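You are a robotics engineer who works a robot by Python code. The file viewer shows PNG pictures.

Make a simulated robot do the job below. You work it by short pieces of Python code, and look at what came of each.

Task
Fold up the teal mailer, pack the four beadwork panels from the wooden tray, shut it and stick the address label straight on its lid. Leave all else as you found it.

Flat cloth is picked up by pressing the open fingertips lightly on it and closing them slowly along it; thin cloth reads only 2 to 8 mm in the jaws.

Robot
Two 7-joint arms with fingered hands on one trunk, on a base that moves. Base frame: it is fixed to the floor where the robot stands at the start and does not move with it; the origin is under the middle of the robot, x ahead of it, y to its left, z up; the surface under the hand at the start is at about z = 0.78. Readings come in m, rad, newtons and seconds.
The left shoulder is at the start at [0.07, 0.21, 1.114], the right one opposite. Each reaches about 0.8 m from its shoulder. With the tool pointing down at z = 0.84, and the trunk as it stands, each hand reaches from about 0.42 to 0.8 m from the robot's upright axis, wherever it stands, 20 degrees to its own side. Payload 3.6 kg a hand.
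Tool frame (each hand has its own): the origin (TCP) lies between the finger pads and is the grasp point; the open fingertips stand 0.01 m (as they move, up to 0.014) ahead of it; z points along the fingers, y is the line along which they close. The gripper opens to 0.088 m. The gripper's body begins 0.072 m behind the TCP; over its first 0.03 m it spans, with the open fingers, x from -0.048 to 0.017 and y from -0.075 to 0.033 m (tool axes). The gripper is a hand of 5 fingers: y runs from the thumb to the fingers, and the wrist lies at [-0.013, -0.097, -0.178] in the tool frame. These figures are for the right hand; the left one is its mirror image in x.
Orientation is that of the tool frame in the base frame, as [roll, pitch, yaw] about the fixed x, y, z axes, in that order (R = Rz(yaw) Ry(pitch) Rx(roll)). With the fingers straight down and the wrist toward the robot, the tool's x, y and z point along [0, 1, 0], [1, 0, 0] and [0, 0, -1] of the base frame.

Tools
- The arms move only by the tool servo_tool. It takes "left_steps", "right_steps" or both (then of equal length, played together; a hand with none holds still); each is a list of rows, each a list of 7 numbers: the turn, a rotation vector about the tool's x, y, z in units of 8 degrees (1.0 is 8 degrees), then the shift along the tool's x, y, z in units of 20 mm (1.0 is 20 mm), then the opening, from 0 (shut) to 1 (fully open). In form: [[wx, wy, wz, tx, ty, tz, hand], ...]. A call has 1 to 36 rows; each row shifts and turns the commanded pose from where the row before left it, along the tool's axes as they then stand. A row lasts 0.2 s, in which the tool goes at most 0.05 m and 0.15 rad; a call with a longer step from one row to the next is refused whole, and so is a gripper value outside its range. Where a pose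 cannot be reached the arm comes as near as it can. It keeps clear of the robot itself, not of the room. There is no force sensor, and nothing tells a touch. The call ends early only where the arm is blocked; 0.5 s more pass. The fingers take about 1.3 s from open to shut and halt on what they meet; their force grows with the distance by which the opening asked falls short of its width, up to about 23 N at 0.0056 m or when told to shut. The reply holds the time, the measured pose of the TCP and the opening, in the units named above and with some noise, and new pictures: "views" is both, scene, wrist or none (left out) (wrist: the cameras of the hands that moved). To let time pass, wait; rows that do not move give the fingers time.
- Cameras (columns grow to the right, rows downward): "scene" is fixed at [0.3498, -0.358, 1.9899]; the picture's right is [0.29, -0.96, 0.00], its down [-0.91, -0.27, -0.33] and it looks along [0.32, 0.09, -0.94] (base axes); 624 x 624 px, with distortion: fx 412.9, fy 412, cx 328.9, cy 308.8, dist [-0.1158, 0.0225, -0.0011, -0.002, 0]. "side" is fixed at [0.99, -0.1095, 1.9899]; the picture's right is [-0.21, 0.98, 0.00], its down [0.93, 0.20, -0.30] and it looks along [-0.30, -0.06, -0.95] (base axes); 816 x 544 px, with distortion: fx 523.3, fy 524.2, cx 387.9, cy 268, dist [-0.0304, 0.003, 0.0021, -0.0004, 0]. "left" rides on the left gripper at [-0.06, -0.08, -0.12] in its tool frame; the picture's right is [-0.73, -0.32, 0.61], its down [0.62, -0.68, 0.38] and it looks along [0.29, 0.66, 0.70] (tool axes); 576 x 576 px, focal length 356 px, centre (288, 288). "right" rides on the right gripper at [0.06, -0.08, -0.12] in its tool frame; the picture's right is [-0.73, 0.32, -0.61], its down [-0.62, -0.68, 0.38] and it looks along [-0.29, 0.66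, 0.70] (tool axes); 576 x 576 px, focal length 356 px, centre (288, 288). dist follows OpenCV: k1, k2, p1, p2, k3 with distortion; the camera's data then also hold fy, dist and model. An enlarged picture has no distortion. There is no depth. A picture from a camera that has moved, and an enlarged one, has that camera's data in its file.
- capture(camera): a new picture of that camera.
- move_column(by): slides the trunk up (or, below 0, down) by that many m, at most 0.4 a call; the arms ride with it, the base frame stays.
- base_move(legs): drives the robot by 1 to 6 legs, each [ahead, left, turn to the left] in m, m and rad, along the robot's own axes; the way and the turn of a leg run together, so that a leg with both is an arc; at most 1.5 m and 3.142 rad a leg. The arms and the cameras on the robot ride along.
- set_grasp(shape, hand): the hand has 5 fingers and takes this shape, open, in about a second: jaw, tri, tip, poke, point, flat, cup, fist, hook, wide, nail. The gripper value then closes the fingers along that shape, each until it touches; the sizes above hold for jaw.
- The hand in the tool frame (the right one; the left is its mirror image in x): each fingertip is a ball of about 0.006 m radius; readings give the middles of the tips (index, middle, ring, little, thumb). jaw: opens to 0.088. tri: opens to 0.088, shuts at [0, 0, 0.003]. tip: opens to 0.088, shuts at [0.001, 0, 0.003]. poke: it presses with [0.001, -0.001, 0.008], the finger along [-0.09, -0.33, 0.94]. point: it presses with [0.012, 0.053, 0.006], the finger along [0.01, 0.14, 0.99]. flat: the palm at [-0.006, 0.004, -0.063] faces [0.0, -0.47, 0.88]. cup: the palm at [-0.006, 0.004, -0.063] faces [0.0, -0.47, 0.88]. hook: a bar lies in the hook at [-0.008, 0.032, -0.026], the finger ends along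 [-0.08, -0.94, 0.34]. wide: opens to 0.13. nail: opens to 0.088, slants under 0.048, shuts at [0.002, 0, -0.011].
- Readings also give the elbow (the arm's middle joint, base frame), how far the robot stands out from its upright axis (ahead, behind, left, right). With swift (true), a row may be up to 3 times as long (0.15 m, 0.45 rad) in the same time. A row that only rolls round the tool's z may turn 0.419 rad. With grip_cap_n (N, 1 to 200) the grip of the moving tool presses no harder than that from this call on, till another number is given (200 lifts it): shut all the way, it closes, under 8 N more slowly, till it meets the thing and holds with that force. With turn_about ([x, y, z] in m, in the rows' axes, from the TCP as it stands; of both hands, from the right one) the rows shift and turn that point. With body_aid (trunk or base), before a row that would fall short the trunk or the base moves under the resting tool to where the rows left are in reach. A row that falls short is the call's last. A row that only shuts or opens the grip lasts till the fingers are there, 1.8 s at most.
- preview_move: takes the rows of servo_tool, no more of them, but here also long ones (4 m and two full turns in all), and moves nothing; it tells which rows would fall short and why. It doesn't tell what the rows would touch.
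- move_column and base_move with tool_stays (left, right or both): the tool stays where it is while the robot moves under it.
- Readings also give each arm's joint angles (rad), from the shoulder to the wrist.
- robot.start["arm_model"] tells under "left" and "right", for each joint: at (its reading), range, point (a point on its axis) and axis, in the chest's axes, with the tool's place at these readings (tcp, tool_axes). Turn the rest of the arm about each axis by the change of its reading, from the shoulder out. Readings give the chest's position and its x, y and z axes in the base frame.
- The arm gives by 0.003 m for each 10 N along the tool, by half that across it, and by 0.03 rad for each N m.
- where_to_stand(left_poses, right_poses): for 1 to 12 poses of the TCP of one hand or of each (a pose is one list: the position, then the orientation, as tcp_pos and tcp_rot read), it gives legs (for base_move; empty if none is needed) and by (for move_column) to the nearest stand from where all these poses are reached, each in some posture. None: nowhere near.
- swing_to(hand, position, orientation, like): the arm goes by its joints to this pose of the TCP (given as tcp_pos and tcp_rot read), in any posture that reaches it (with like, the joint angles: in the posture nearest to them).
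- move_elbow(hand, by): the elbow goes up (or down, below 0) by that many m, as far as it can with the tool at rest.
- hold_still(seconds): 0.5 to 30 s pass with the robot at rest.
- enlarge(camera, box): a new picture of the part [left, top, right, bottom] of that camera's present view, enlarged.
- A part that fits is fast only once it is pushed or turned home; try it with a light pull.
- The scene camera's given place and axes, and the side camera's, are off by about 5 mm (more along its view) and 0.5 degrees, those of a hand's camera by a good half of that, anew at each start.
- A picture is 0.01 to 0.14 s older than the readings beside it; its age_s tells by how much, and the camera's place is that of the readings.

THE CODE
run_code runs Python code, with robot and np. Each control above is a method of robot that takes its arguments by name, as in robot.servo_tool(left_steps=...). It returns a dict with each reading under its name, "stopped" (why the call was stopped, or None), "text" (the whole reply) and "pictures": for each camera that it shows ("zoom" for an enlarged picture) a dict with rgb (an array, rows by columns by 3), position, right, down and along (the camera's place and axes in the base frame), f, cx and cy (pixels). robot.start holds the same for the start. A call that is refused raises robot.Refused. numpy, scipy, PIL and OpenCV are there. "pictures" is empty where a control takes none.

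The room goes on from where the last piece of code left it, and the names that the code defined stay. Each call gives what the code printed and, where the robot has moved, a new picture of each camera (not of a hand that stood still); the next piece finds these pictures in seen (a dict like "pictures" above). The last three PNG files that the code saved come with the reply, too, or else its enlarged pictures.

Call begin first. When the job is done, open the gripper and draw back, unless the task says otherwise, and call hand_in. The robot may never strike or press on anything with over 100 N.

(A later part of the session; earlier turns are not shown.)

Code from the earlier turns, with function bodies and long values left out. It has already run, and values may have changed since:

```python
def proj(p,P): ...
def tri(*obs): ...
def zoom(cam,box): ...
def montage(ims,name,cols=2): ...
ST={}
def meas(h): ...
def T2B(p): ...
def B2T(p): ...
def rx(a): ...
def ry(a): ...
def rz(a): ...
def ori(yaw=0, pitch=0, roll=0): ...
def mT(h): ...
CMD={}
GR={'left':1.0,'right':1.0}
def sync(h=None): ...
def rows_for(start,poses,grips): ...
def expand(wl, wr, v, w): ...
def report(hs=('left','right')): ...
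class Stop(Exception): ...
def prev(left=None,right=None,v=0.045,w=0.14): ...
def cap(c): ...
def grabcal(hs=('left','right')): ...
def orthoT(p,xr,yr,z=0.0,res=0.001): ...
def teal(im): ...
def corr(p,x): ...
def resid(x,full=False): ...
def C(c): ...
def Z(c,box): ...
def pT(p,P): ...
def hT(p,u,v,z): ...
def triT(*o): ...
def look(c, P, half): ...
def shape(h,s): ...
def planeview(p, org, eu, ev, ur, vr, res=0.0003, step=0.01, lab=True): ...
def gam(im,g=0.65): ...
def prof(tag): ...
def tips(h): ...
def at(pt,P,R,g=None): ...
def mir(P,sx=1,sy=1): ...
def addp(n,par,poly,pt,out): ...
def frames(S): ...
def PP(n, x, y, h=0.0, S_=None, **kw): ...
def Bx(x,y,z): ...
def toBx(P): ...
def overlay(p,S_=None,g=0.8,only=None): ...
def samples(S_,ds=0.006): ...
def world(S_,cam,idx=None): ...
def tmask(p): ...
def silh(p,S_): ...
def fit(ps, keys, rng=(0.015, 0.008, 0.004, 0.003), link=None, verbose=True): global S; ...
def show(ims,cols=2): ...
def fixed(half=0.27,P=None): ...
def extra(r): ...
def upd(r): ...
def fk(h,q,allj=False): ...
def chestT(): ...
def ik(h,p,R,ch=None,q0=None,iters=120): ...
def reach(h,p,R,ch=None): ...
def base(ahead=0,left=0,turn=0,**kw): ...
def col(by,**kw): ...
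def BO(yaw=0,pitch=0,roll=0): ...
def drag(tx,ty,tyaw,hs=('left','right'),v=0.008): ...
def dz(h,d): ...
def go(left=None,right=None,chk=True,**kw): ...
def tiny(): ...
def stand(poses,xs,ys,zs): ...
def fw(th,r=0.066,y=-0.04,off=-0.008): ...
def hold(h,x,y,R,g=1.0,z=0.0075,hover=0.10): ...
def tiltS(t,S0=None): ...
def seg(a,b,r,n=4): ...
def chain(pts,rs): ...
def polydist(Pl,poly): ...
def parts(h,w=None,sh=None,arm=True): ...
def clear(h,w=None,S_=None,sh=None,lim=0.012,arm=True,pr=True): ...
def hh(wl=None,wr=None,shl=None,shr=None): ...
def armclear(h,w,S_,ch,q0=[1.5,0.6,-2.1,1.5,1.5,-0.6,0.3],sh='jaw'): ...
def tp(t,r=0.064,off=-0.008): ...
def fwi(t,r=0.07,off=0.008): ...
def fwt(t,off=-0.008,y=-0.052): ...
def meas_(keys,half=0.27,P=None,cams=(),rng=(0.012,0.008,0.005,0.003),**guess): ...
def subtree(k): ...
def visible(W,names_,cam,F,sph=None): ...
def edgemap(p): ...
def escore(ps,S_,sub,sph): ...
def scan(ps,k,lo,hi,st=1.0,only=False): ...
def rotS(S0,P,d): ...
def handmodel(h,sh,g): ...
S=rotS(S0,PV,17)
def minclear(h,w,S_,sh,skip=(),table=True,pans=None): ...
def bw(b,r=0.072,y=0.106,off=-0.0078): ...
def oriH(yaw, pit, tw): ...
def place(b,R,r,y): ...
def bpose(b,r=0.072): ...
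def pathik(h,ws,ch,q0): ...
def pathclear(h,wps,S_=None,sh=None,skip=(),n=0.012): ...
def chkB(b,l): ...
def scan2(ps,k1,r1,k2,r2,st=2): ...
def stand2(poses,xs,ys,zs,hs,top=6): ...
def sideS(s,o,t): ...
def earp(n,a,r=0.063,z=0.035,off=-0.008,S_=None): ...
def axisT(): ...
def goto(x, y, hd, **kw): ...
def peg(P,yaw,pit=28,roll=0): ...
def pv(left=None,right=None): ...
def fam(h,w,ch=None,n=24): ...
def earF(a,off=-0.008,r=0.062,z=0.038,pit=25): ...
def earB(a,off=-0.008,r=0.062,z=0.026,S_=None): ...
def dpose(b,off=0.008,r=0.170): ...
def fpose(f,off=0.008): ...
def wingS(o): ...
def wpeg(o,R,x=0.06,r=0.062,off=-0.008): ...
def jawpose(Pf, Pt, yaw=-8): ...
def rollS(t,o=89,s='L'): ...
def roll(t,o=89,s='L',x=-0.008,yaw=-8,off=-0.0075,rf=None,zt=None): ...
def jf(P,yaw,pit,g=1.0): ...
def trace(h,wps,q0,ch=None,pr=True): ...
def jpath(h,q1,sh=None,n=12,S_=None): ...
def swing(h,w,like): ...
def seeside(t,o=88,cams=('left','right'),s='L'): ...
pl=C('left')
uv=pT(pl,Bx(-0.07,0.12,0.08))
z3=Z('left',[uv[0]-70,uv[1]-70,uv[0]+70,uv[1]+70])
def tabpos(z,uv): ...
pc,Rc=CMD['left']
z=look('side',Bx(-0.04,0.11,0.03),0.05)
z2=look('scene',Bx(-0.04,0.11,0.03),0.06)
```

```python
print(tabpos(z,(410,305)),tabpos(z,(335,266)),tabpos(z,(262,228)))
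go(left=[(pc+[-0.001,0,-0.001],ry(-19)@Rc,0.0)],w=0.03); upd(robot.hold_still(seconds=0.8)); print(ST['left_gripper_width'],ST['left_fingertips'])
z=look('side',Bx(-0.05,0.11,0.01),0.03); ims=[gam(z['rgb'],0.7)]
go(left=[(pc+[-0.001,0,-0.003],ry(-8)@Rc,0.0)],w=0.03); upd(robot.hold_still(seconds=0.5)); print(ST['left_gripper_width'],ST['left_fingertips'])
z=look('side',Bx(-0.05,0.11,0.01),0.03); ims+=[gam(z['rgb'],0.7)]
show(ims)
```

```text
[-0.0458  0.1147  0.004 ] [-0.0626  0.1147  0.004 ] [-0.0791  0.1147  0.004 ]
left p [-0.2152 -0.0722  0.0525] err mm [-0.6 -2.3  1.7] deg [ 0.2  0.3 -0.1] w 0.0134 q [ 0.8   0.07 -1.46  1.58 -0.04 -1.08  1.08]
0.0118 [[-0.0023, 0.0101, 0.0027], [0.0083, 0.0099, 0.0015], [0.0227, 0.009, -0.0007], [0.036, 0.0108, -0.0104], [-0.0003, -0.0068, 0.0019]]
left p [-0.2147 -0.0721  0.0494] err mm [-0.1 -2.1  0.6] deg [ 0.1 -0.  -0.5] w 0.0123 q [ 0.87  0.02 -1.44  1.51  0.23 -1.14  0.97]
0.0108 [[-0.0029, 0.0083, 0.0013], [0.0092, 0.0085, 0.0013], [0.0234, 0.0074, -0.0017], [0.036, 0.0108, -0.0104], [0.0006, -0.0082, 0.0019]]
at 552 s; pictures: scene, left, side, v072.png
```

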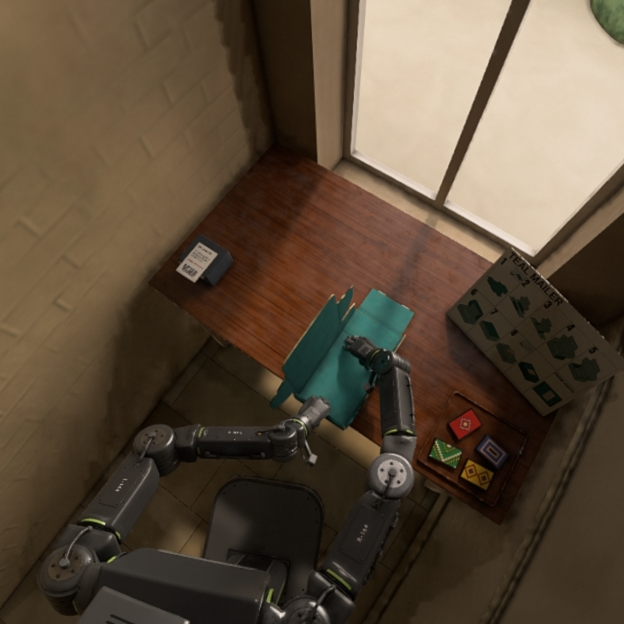

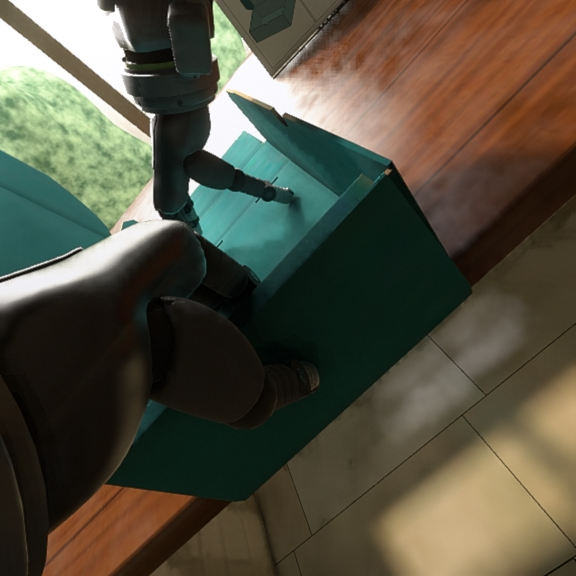

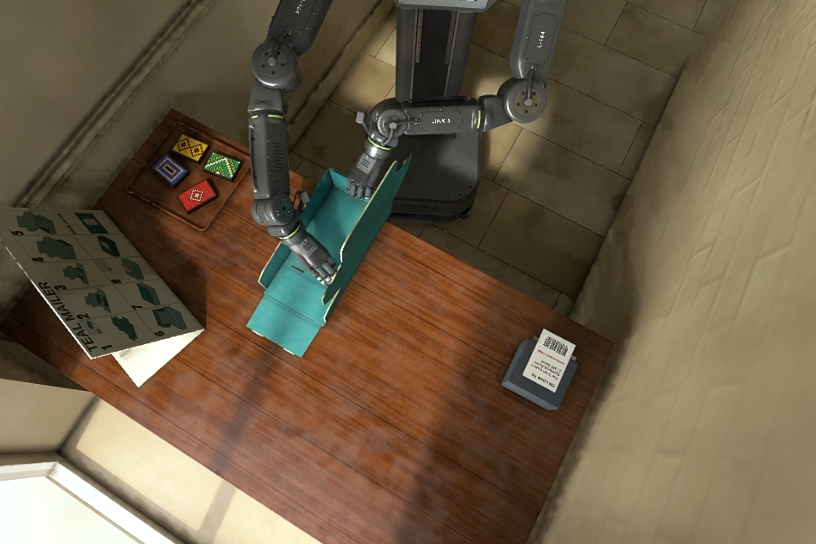

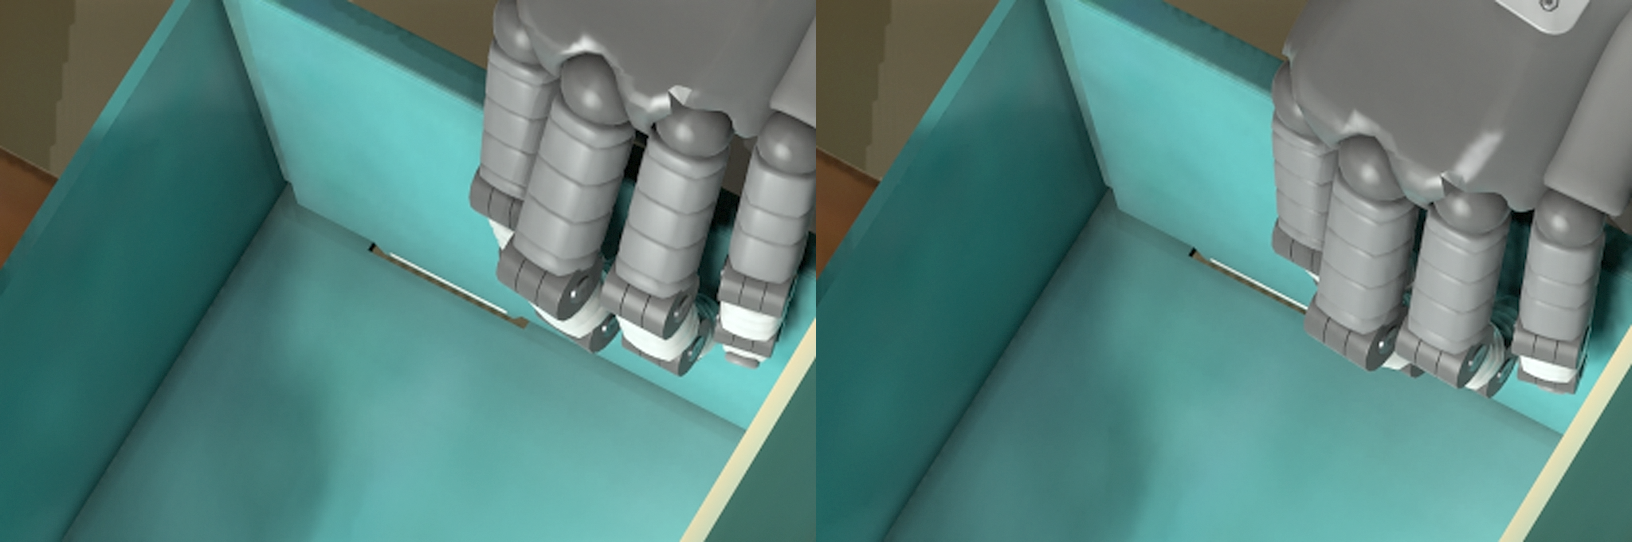

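```python
go(left=[(pc+[-0.001,0,-0.005],ry(4)@Rc,0.0)],w=0.03); upd(robot.hold_still(seconds=0.5)); print(ST['left_gripper_width'],ST['left_fingertips'])
z=look('side',Bx(-0.05,0.11,0.01),0.03); ims=[gam(z['rgb'],0.7)]
go(left=[(None,None,0.2)]); upd(robot.hold_still(seconds=0.6)); print(ST['left_gripper_width'])
go(left=[(pc+[0.002,0,-0.002],Rc,0.35)]); upd(robot.hold_still(seconds=0.6)); print(ST['left_gripper_width'])
z=look('side',Bx(-0.05,0.11,0.01),0.03); ims+=[gam(z['rgb'],0.7)]
z2=look('scene',Bx(-0.04,0.11,0.03),0.06); ims+=[gam(z2['rgb'],0.7)]
show(ims)
```

```text
left p [-0.2146 -0.0714  0.0499] err mm [-0.  -1.5  3.1] deg [-0.1 -0.2 -0.3] w 0.0087 q [ 0.96 -0.04 -1.43  1.37  0.52 -1.2   0.87]
0.0087 [[-0.0059, 0.0105, 0.0023], [0.0088, 0.0076, 0.0008], [0.0234, 0.0076, -0.0008], [0.0357, 0.0097, -0.01], [-0.0009, -0.0073, 0.0021]]
left p [-0.2151 -0.0718  0.047 ] err mm [-0.5 -1.8  0.2] deg [-0.2 -0.2 -0.3] w 0.0164 q [ 0.96 -0.04 -1.43  1.37  0.52 -1.19  0.87]
0.0164
left p [-0.211  -0.0696  0.051 ] err mm [0.6 0.4 1.2] deg [ 0.1  0.1 -0.2] w 0.0285 q [ 0.95 -0.02 -1.44  1.41  0.45 -1.17  0.91]
0.0294
at 558 s; pictures: scene, left, side, v073.png
```

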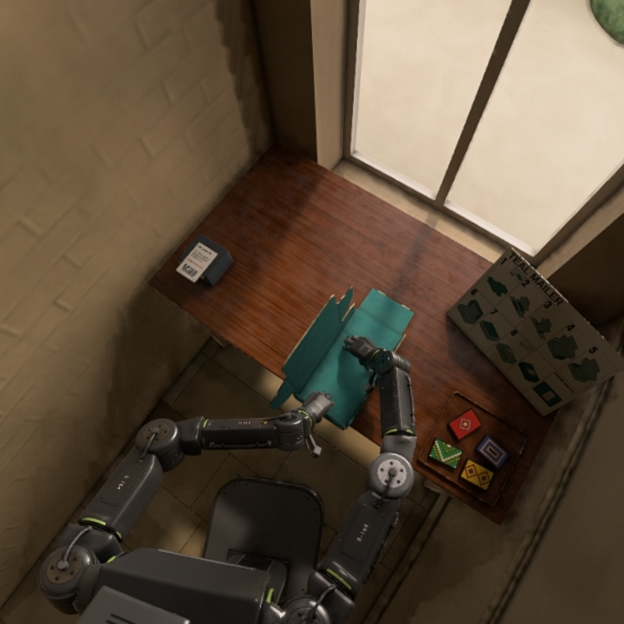

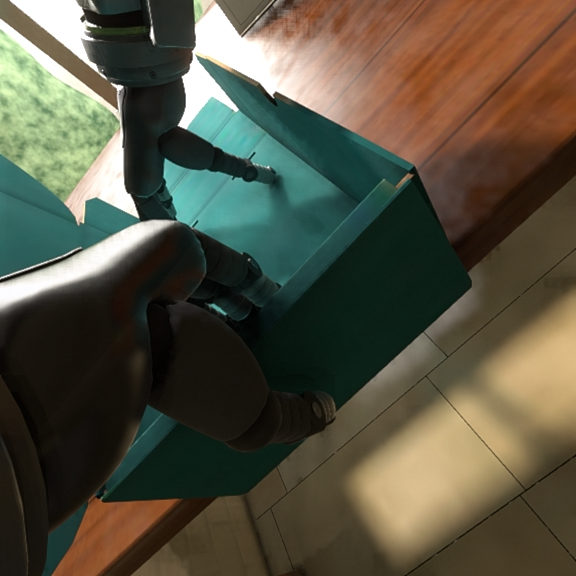

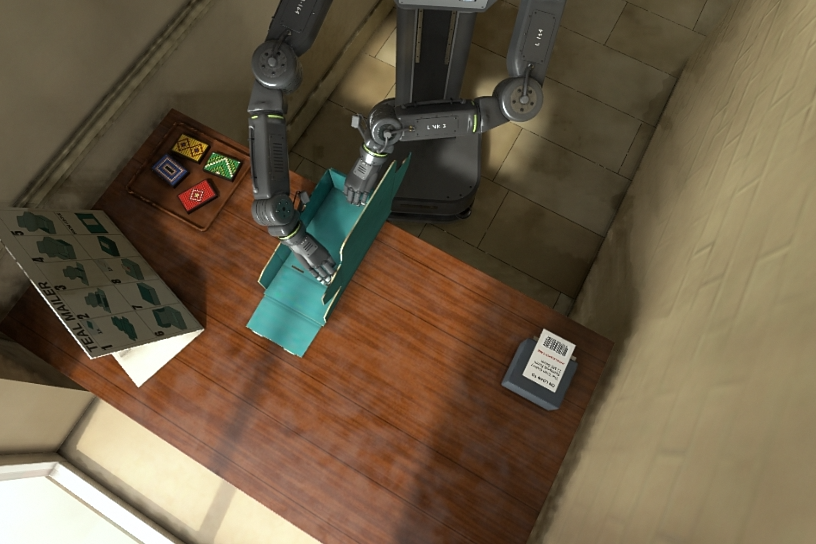

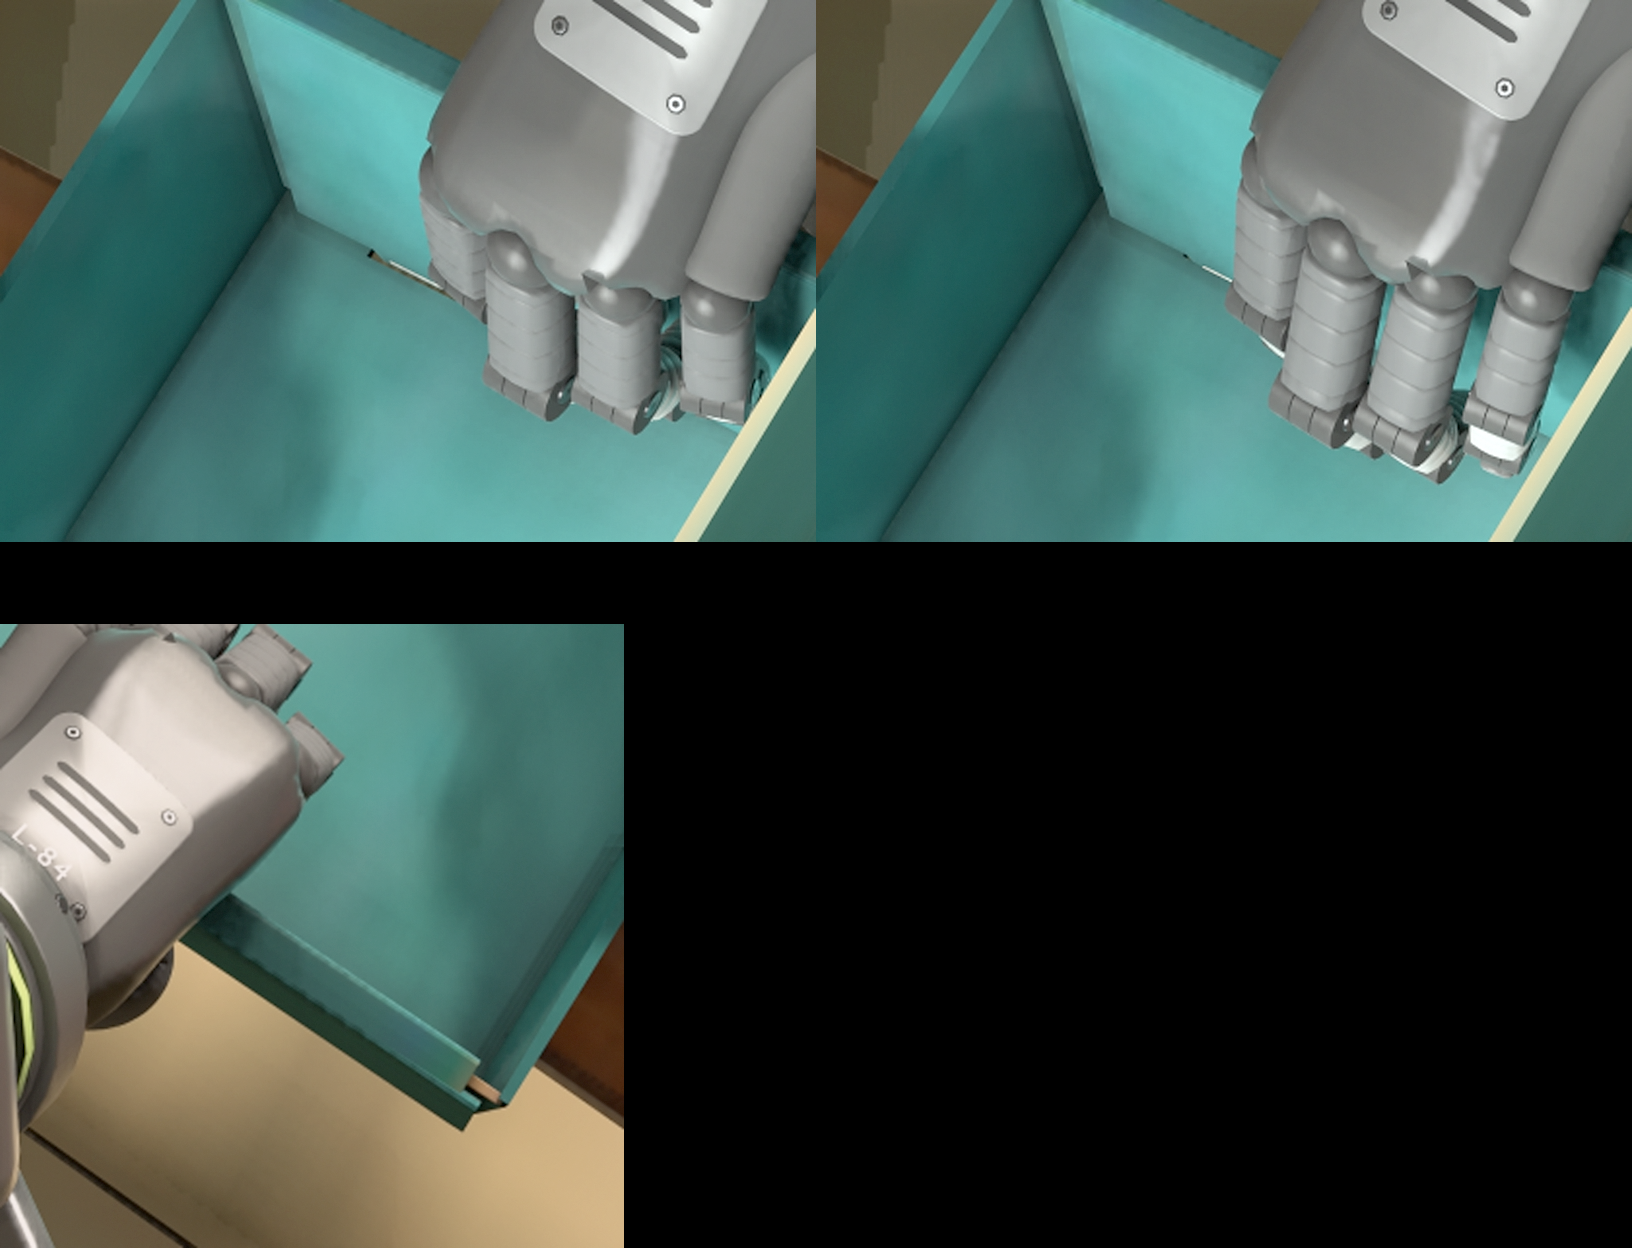

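```python
go(left=[(CMD['left'][0]+[0,0,0.01],None,0.6),(CMD['left'][0]+[-0.003,0,0.065],),(CMD['left'][0]+[-0.06,0.0,0.085],ori(-15,8))],v=0.012)
ps=meas_(['x','y','yaw'],0.3,Bx(0.0,0,0.04),**rollS(180,90))
z=look('side',Bx(0,0.115,0.03),0.07); z1=look('side',Bx(-0.045,0.115,0.005),0.02); pl=C('left')
uv=pT(pl,Bx(-0.075,0.12,0.083)); z3=Z('left',[uv[0]-45,uv[1]-45,uv[0]+45,uv[1]+45])
show([gam(z['rgb'],0.7),gam(z1['rgb'],0.7),gam(z3['rgb'],0.6),overlay(pl,g=0.6)])
```

```text
left p [-0.272  -0.0705  0.1358] err mm [-0.4 -0.5  1. ] deg [-0.3 -0.   0.2] w 0.0538 q [ 1.12  0.18 -1.54  1.92  0.45 -1.26  1.08]
{'x': -0.0937, 'y': -0.0663, 'yaw': 91.0} n 515 med mm 1.20
at 561 s; pictures: scene, left, side, v074.png
```

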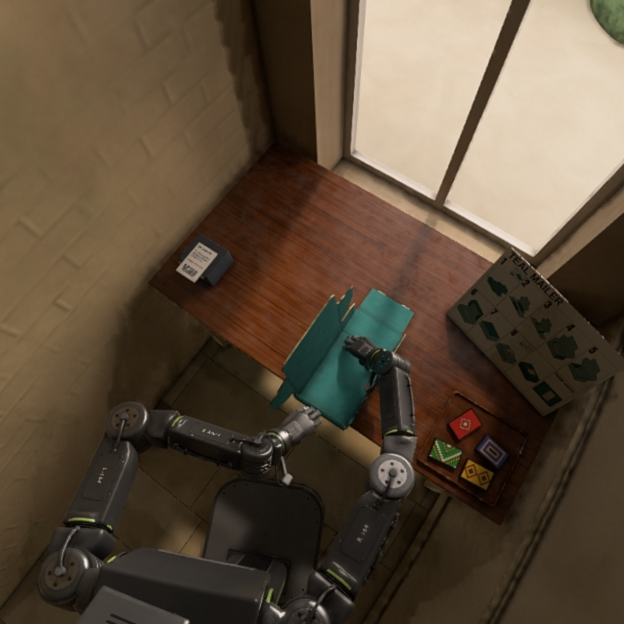

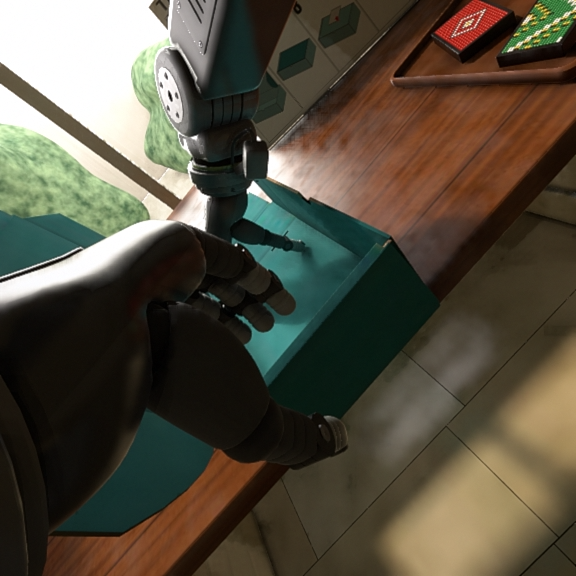

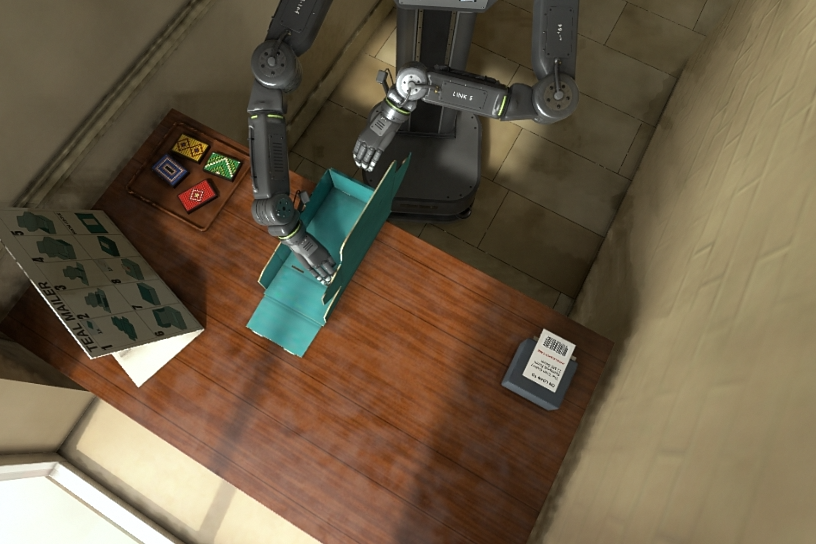

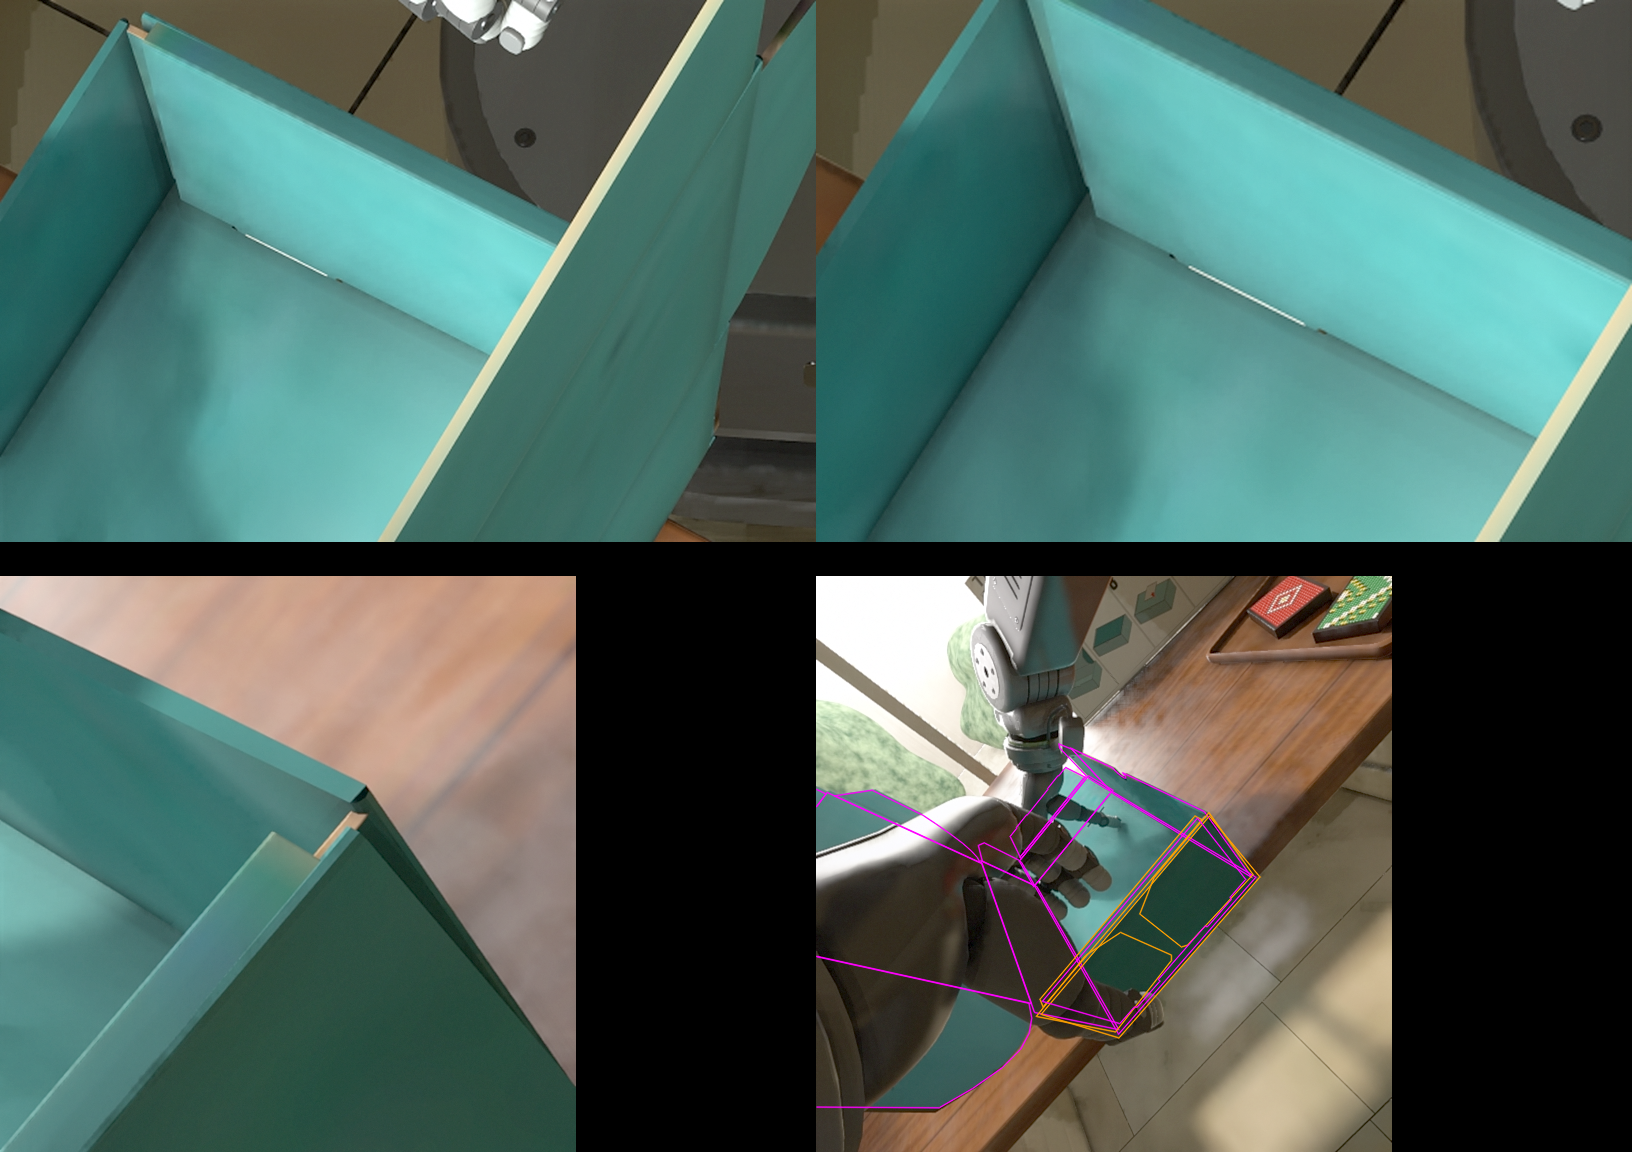

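```python
def ptop(z,x=0.0,y=0.119,yaw=-2,pit=8): return at((0.009,0.0063,0.003),Bx(x,y,z+0.006),rz(S['yaw']-90)@ori(yaw,pit),0.0)
wp=[ptop(0.125),ptop(0.097)]
if pv(left=wp+[ptop(0.075)]):
    go(left=wp,v=0.015); upd(robot.hold_still(seconds=0.6)); sync('left'); go(left=[ptop(0.097)]); print(np.round([toBx(t) for t in tips('left')],4))
    ims=[]
    for zz in (0.088,0.084,0.080,0.077):
        go(left=[ptop(zz)],v=0.002); print(np.round(toBx(tips('left')[1]),4))
        if zz in (0.084,0.077): ims.append(gam(look('side',Bx(-0.045,0.115,0.005),0.02)['rgb'],0.7))
    show(ims)
```

```text
4 rows: every row is in reach
left p [-0.2202 -0.0782  0.1057] err mm [-0.7 -0.8  0.6] deg [-0.2  0.1 -0.2] w 0.0001 q [ 1.19  0.01 -1.66  1.62  0.43 -1.25  1.34]
left p [-0.2191 -0.0769  0.1046] err mm [ 0.4  0.4 -0.5] deg [ 0.1 -0.3  0.2] w 0.0001 q [ 1.19  0.01 -1.66  1.62  0.41 -1.26  1.35]
[[-0.014   0.1238  0.1019]
 [ 0.0007  0.1244  0.1019]
 [ 0.015   0.1232  0.1045]
 [ 0.0259  0.1212  0.1148]
 [-0.0075  0.1233  0.1049]]
left p [-0.2193 -0.0771  0.0967] err mm [0.2 0.2 0.6] deg [ 0.1 -0.3  0.2] w 0.0001 q [ 1.19  0.   -1.69  1.61  0.41 -1.24  1.37]
[0.0006 0.1246 0.094 ]
left p [-0.2197 -0.077   0.0962] err mm [-0.2  0.4  4.1] deg [ 0.1 -0.5  0.3] w 0.0001 q [ 1.18  0.   -1.69  1.61  0.4  -1.23  1.37]
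[0.0007 0.125  0.0935]
left p [-0.2185 -0.0778  0.0952] err mm [ 1.  -0.5  7.1] deg [-0.2 -0.8  0.2] w 0.0001 q [ 1.18  0.   -1.69  1.6   0.39 -1.23  1.37]
[-0.0003  0.1237  0.0925]
left p [-0.218  -0.0779  0.095 ] err mm [ 1.5 -0.6  9.9] deg [-0.2 -0.9  0.2] w 0.0001 q [ 1.18  0.   -1.69  1.6   0.39 -1.23  1.37]
[-0.0003  0.1233  0.0923]
at 568 s; pictures: scene, left, side, v075.png
```

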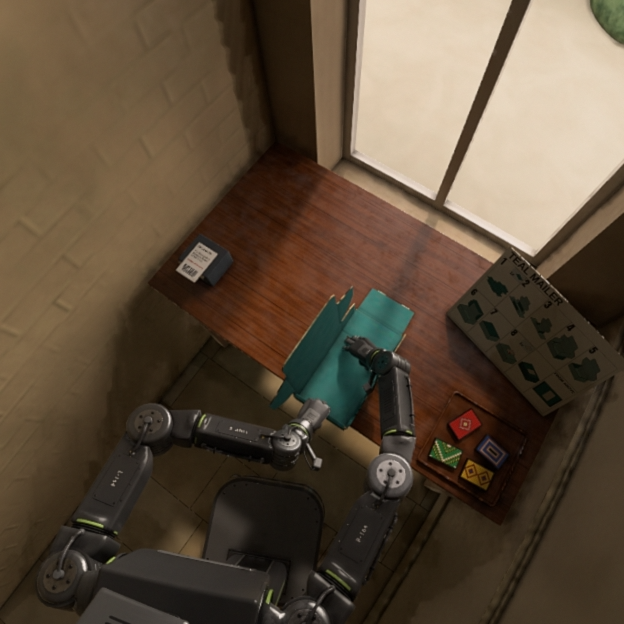

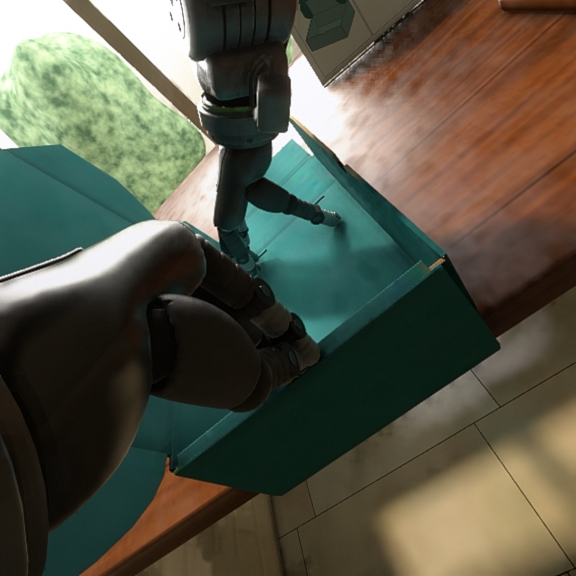

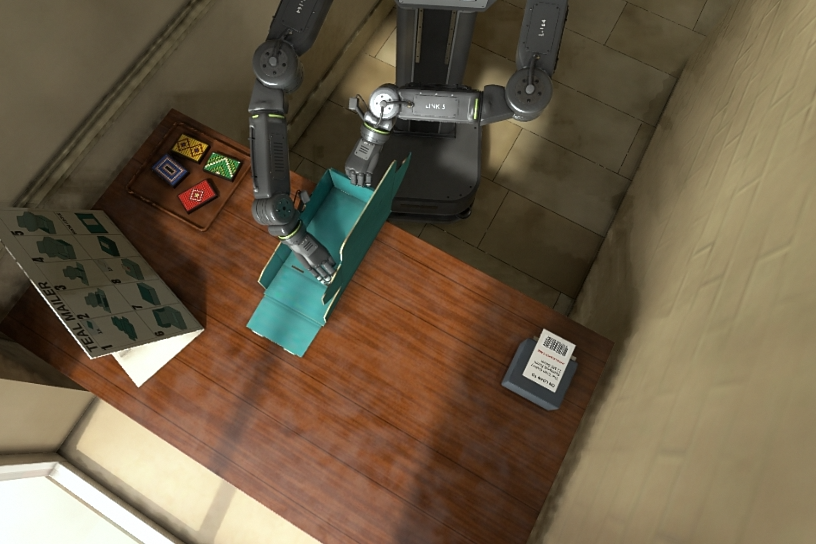

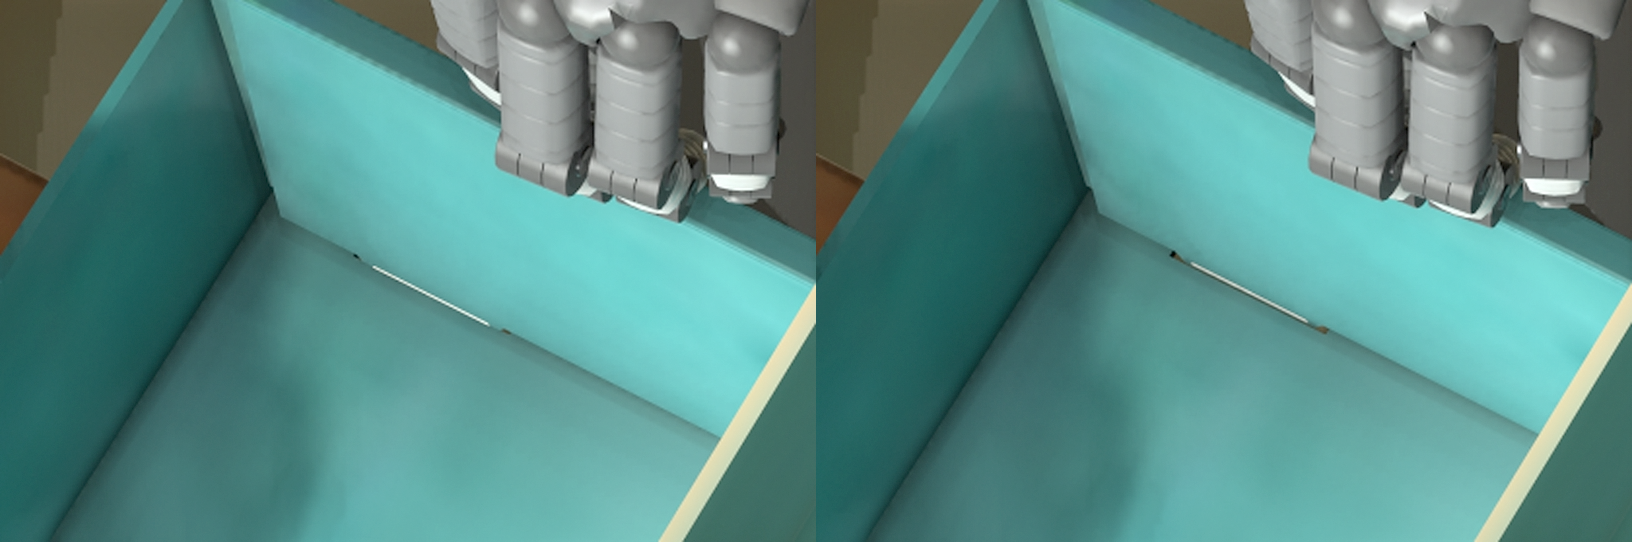

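```python
go(left=[ptop(0.094)],v=0.004); ims=[gam(look('side',Bx(-0.045,0.115,0.005),0.02)['rgb'],0.7)]
go(left=[ptop(0.094,y=0.1135)],v=0.004); print(np.round(toBx(tips('left')[1]),4))
for zz in (0.088,0.084,0.080,0.077):
    go(left=[ptop(zz,y=0.1135)],v=0.002); print(np.round(toBx(tips('left')[1]),4))
ims.append(gam(look('side',Bx(-0.045,0.115,0.005),0.02)['rgb'],0.7))
go(left=[ptop(0.096,y=0.1135)],v=0.004); upd(robot.hold_still(seconds=1.0))
ims.append(gam(look('side',Bx(-0.045,0.115,0.005),0.02)['rgb'],0.7))
show(ims)
```

```text
left p [-0.2194 -0.0786  0.1027] err mm [ 0.1 -1.3  0.6] deg [ 0.1 -0.3  0.2] w 0.0001 q [ 1.19  0.01 -1.67  1.62  0.41 -1.25  1.35]
left p [-0.2141 -0.0783  0.1013] err mm [-0.  -1.1 -0.8] deg [ 0.1 -0.3  0.2] w 0.0001 q [ 1.19 -0.   -1.67  1.59  0.42 -1.24  1.34]
[-0.0007  0.1193  0.0986]
left p [-0.2127 -0.0774  0.0961] err mm [ 1.4 -0.2  0. ] deg [ 0.1 -0.3  0.2] w 0.0001 q [ 1.18 -0.   -1.67  1.58  0.41 -1.23  1.35]
[0.0001 0.1179 0.0934]
left p [-0.2138 -0.078   0.0961] err mm [ 0.2 -0.8  4. ] deg [ 0.1 -0.5  0.3] w 0.0001 q [ 1.18 -0.   -1.68  1.58  0.4  -1.22  1.35]
[0.0001 0.1181 0.0937]
left p [-0.2117 -0.0768  0.0937] err mm [2.3 0.4 5.6] deg [ 0.  -0.7  0.2] w 0.0001 q [ 1.18 -0.   -1.68  1.58  0.4  -1.22  1.35]
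[0.0012 0.1164 0.0929]
left p [-0.2116 -0.0769  0.0934] err mm [2.5 0.3 8.3] deg [ 0.  -0.7  0.2] w 0.0001 q [ 1.17 -0.   -1.68  1.57  0.39 -1.22  1.35]
[0.0012 0.1163 0.0926]
left p [-0.2126 -0.0763  0.103 ] err mm [ 1.5  0.9 -1.1] deg [ 0.1 -0.3  0.3] w 0.0001 q [ 1.2  -0.   -1.67  1.6   0.42 -1.24  1.35]
at 576 s; pictures: scene, left, side, v076.png
```

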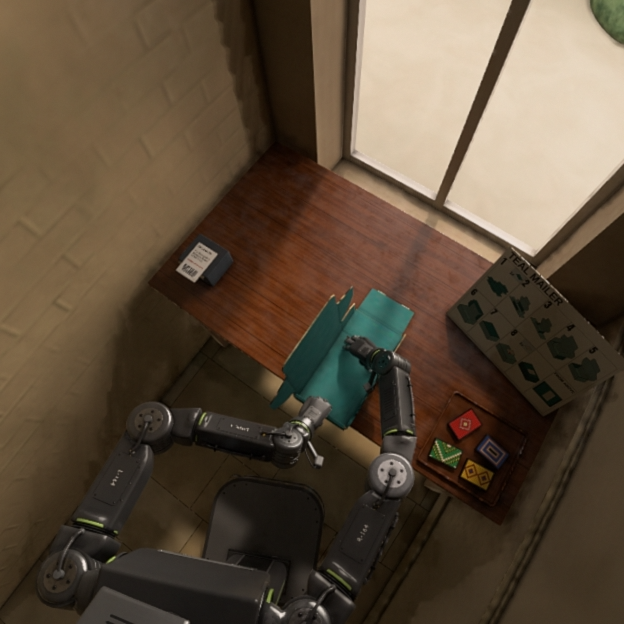

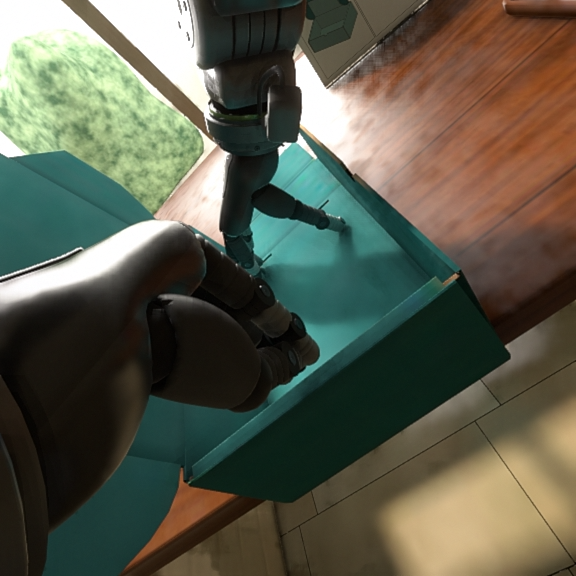

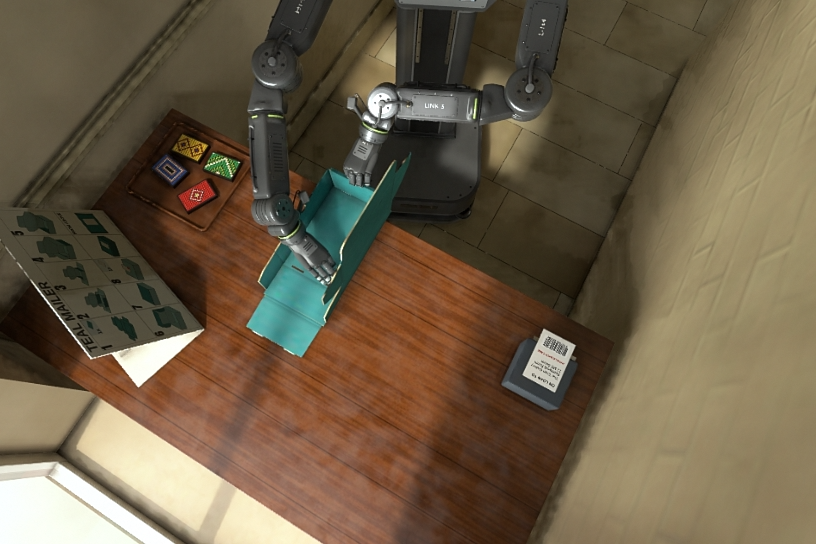

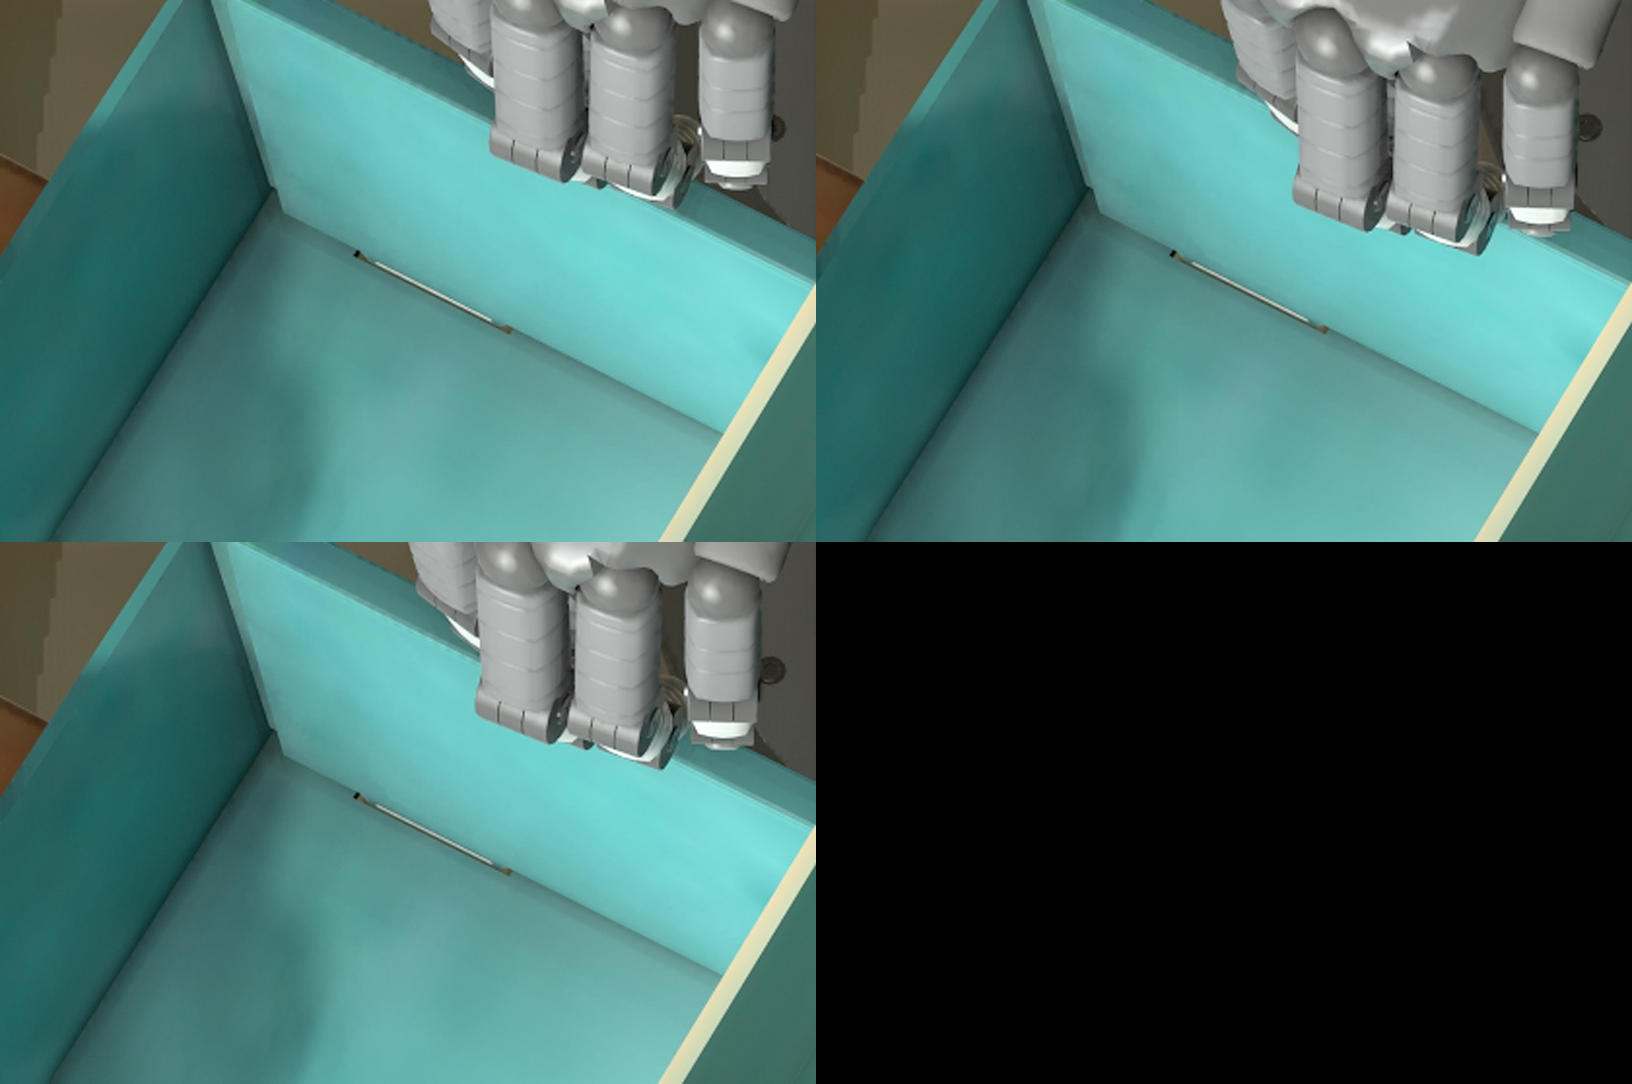

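```python
S.update(rollS(180,90)); S.update(F=86.5,B=86)
def SS(x,y,yaw): return {**S,'x':x,'y':y,'yaw':yaw}
def Bs(S_,x,y,z): return np.array([S_['x'],S_['y'],0])+rz(S_['yaw'])@np.array([x,y,z])
def pinL(S_,g=0.0,z=0.058,x=-0.02,pit=3): return (Bs(S_,x,0.1205,z),rz(S_['yaw'])@ori(-90,pit),g)
def pinF(S_,g=0.0,z=0.062,y=-0.05,pit=3): return (Bs(S_,-0.085,y,z),rz(S_['yaw'])@ori(0,pit),g)
P1=[SS(S['x'],S['y'],S['yaw']),SS(-0.09,-0.04,60),SS(-0.09,-0.01,30),SS(-0.095,0.02,0)]
P2=[SS(-0.095,0.02,0),SS(-0.09,0.035,-30),SS(-0.09,0.05,-60),SS(-0.095,0.06,-90)]
poses=[('left',pinL(P1[0])),('left',pinL(P1[-1])),('left',pinF(P2[0])),('left',pinF(P2[-1]))]
stand2(poses,[-0.70,-0.65,-0.60],[-0.16,-0.08,0.0],[0.42],[-15,0,15,25],top=8)
clear('left',pinL(P1[0],0.1),P1[0],lim=0.02,arm=False); clear('left',pinF(P2[0],0.05),P2[0],lim=0.02,arm=False)
```

```text
[ 0.12 -0.7   0.    0.42  0.  ] [0.12 0.3  0.17 0.38]
[ 0.11 -0.7  -0.08  0.42  0.  ] [0.11 0.33 0.19 0.45]
[ 0.11 -0.65 -0.08  0.42 15.  ] [0.11 0.32 0.19 0.44]
[ 0.1  -0.6  -0.16  0.42 25.  ] [0.1  0.15 0.23 0.29]
[ 0.08 -0.7  -0.16  0.42  0.  ] [0.14 0.08 0.28 0.25]
[ 0.08 -0.65  0.    0.42 15.  ] [0.08 0.44 0.15 0.35]
[ 0.08 -0.65  0.    0.42  0.  ] [0.08 0.43 0.1  0.49]
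[  0.07  -0.7    0.     0.42 -15.  ] [0.07 0.45 0.09 0.53]
left f3/iL:-1 th/oL:-1 f0/iL:0 f1/iL:0 f2/iL:0 f0/eFL:3 f1/eFL:3 f3/eBL:3 th/eFL:3 f2/eBL:4 f3/bL:4 f3/oL:6 th/iL:6 f0/oL:7
left th/F:0 f0/F:1 f1/F:1 f2/F:1 f3/F:1
at 576 s; pictures: none, as the robot has not moved
```

```python
go(left=[ptop(0.13,y=0.12,yaw=-10,pit=10)],v=0.015)
go(right=[dz('right',0.008)],v=0.002,quiet=True)
wp=[dz('right',0.03),(CMD['right'][0]+[0,-0.012,0.12],None,0.7),((-0.12,-0.2,0.19),ori(55,0)),((-0.22,-0.28,0.2),ori(35,12))]
pathclear('right',wp,skip=[(k,n) for k in parts('right') for n in ('base','table','oR')])
go(right=wp,v=0.025)
goto(-0.67,-0.06,10,tool_stays='both'); sync(); report(); print(B2T(ST['right_elbow']),B2T(ST['left_elbow']))
ps=meas_(['x','y','yaw'],0.3,Bx(0.0,0,0.04)); scan([ps[0]],'F',80,94); scan([ps[0],C('right')],'B',80,93)
show([overlay(p) for p in ps])
```

```text
left p [-0.222  -0.0775  0.1392] err mm [-0.3 -1.2  1.3] deg [ 0.3 -0.1  0.2] w 0.0001 q [ 1.26  0.07 -1.64  1.72  0.48 -1.18  1.24]
right min clear 22.0 mm th F at 1 / 36
right p [-0.2189 -0.282   0.2   ] err mm [ 1.1 -2.   0. ] deg [ 0.5 -0.   0.2] w 0.0635 q [ 1.72  1.96 -1.92  2.45  0.97 -0.68  0.54]
[] None chest [-0.6706 -0.0608  0.4106]
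axis (array([-0.6685, -0.0574]), np.float64(9.797578296737077))
left p [-0.2215 -0.0777  0.1363] err mm [0. 0. 0.] deg [0. 0. 0.] w 0.0001 q [ 1.4   0.19 -1.8   1.99  0.47 -1.42  1.66]
right p [-0.2198 -0.285   0.1985] err mm [0. 0. 0.] deg [0. 0. 0.] w 0.0635 q [ 1.68  1.74 -1.9   2.38  1.12 -0.61  0.37]
[-0.5397 -0.5617  0.3995] [-0.3456  0.2447  0.3516]
{'x': -0.0941, 'y': -0.0648, 'yaw': 90.8} n 528 med mm 0.66
F=87.0(0.32/0.25) B=86.0(0.23/0.17)
at 585 s; pictures: scene, right, left, side, v077.png
```

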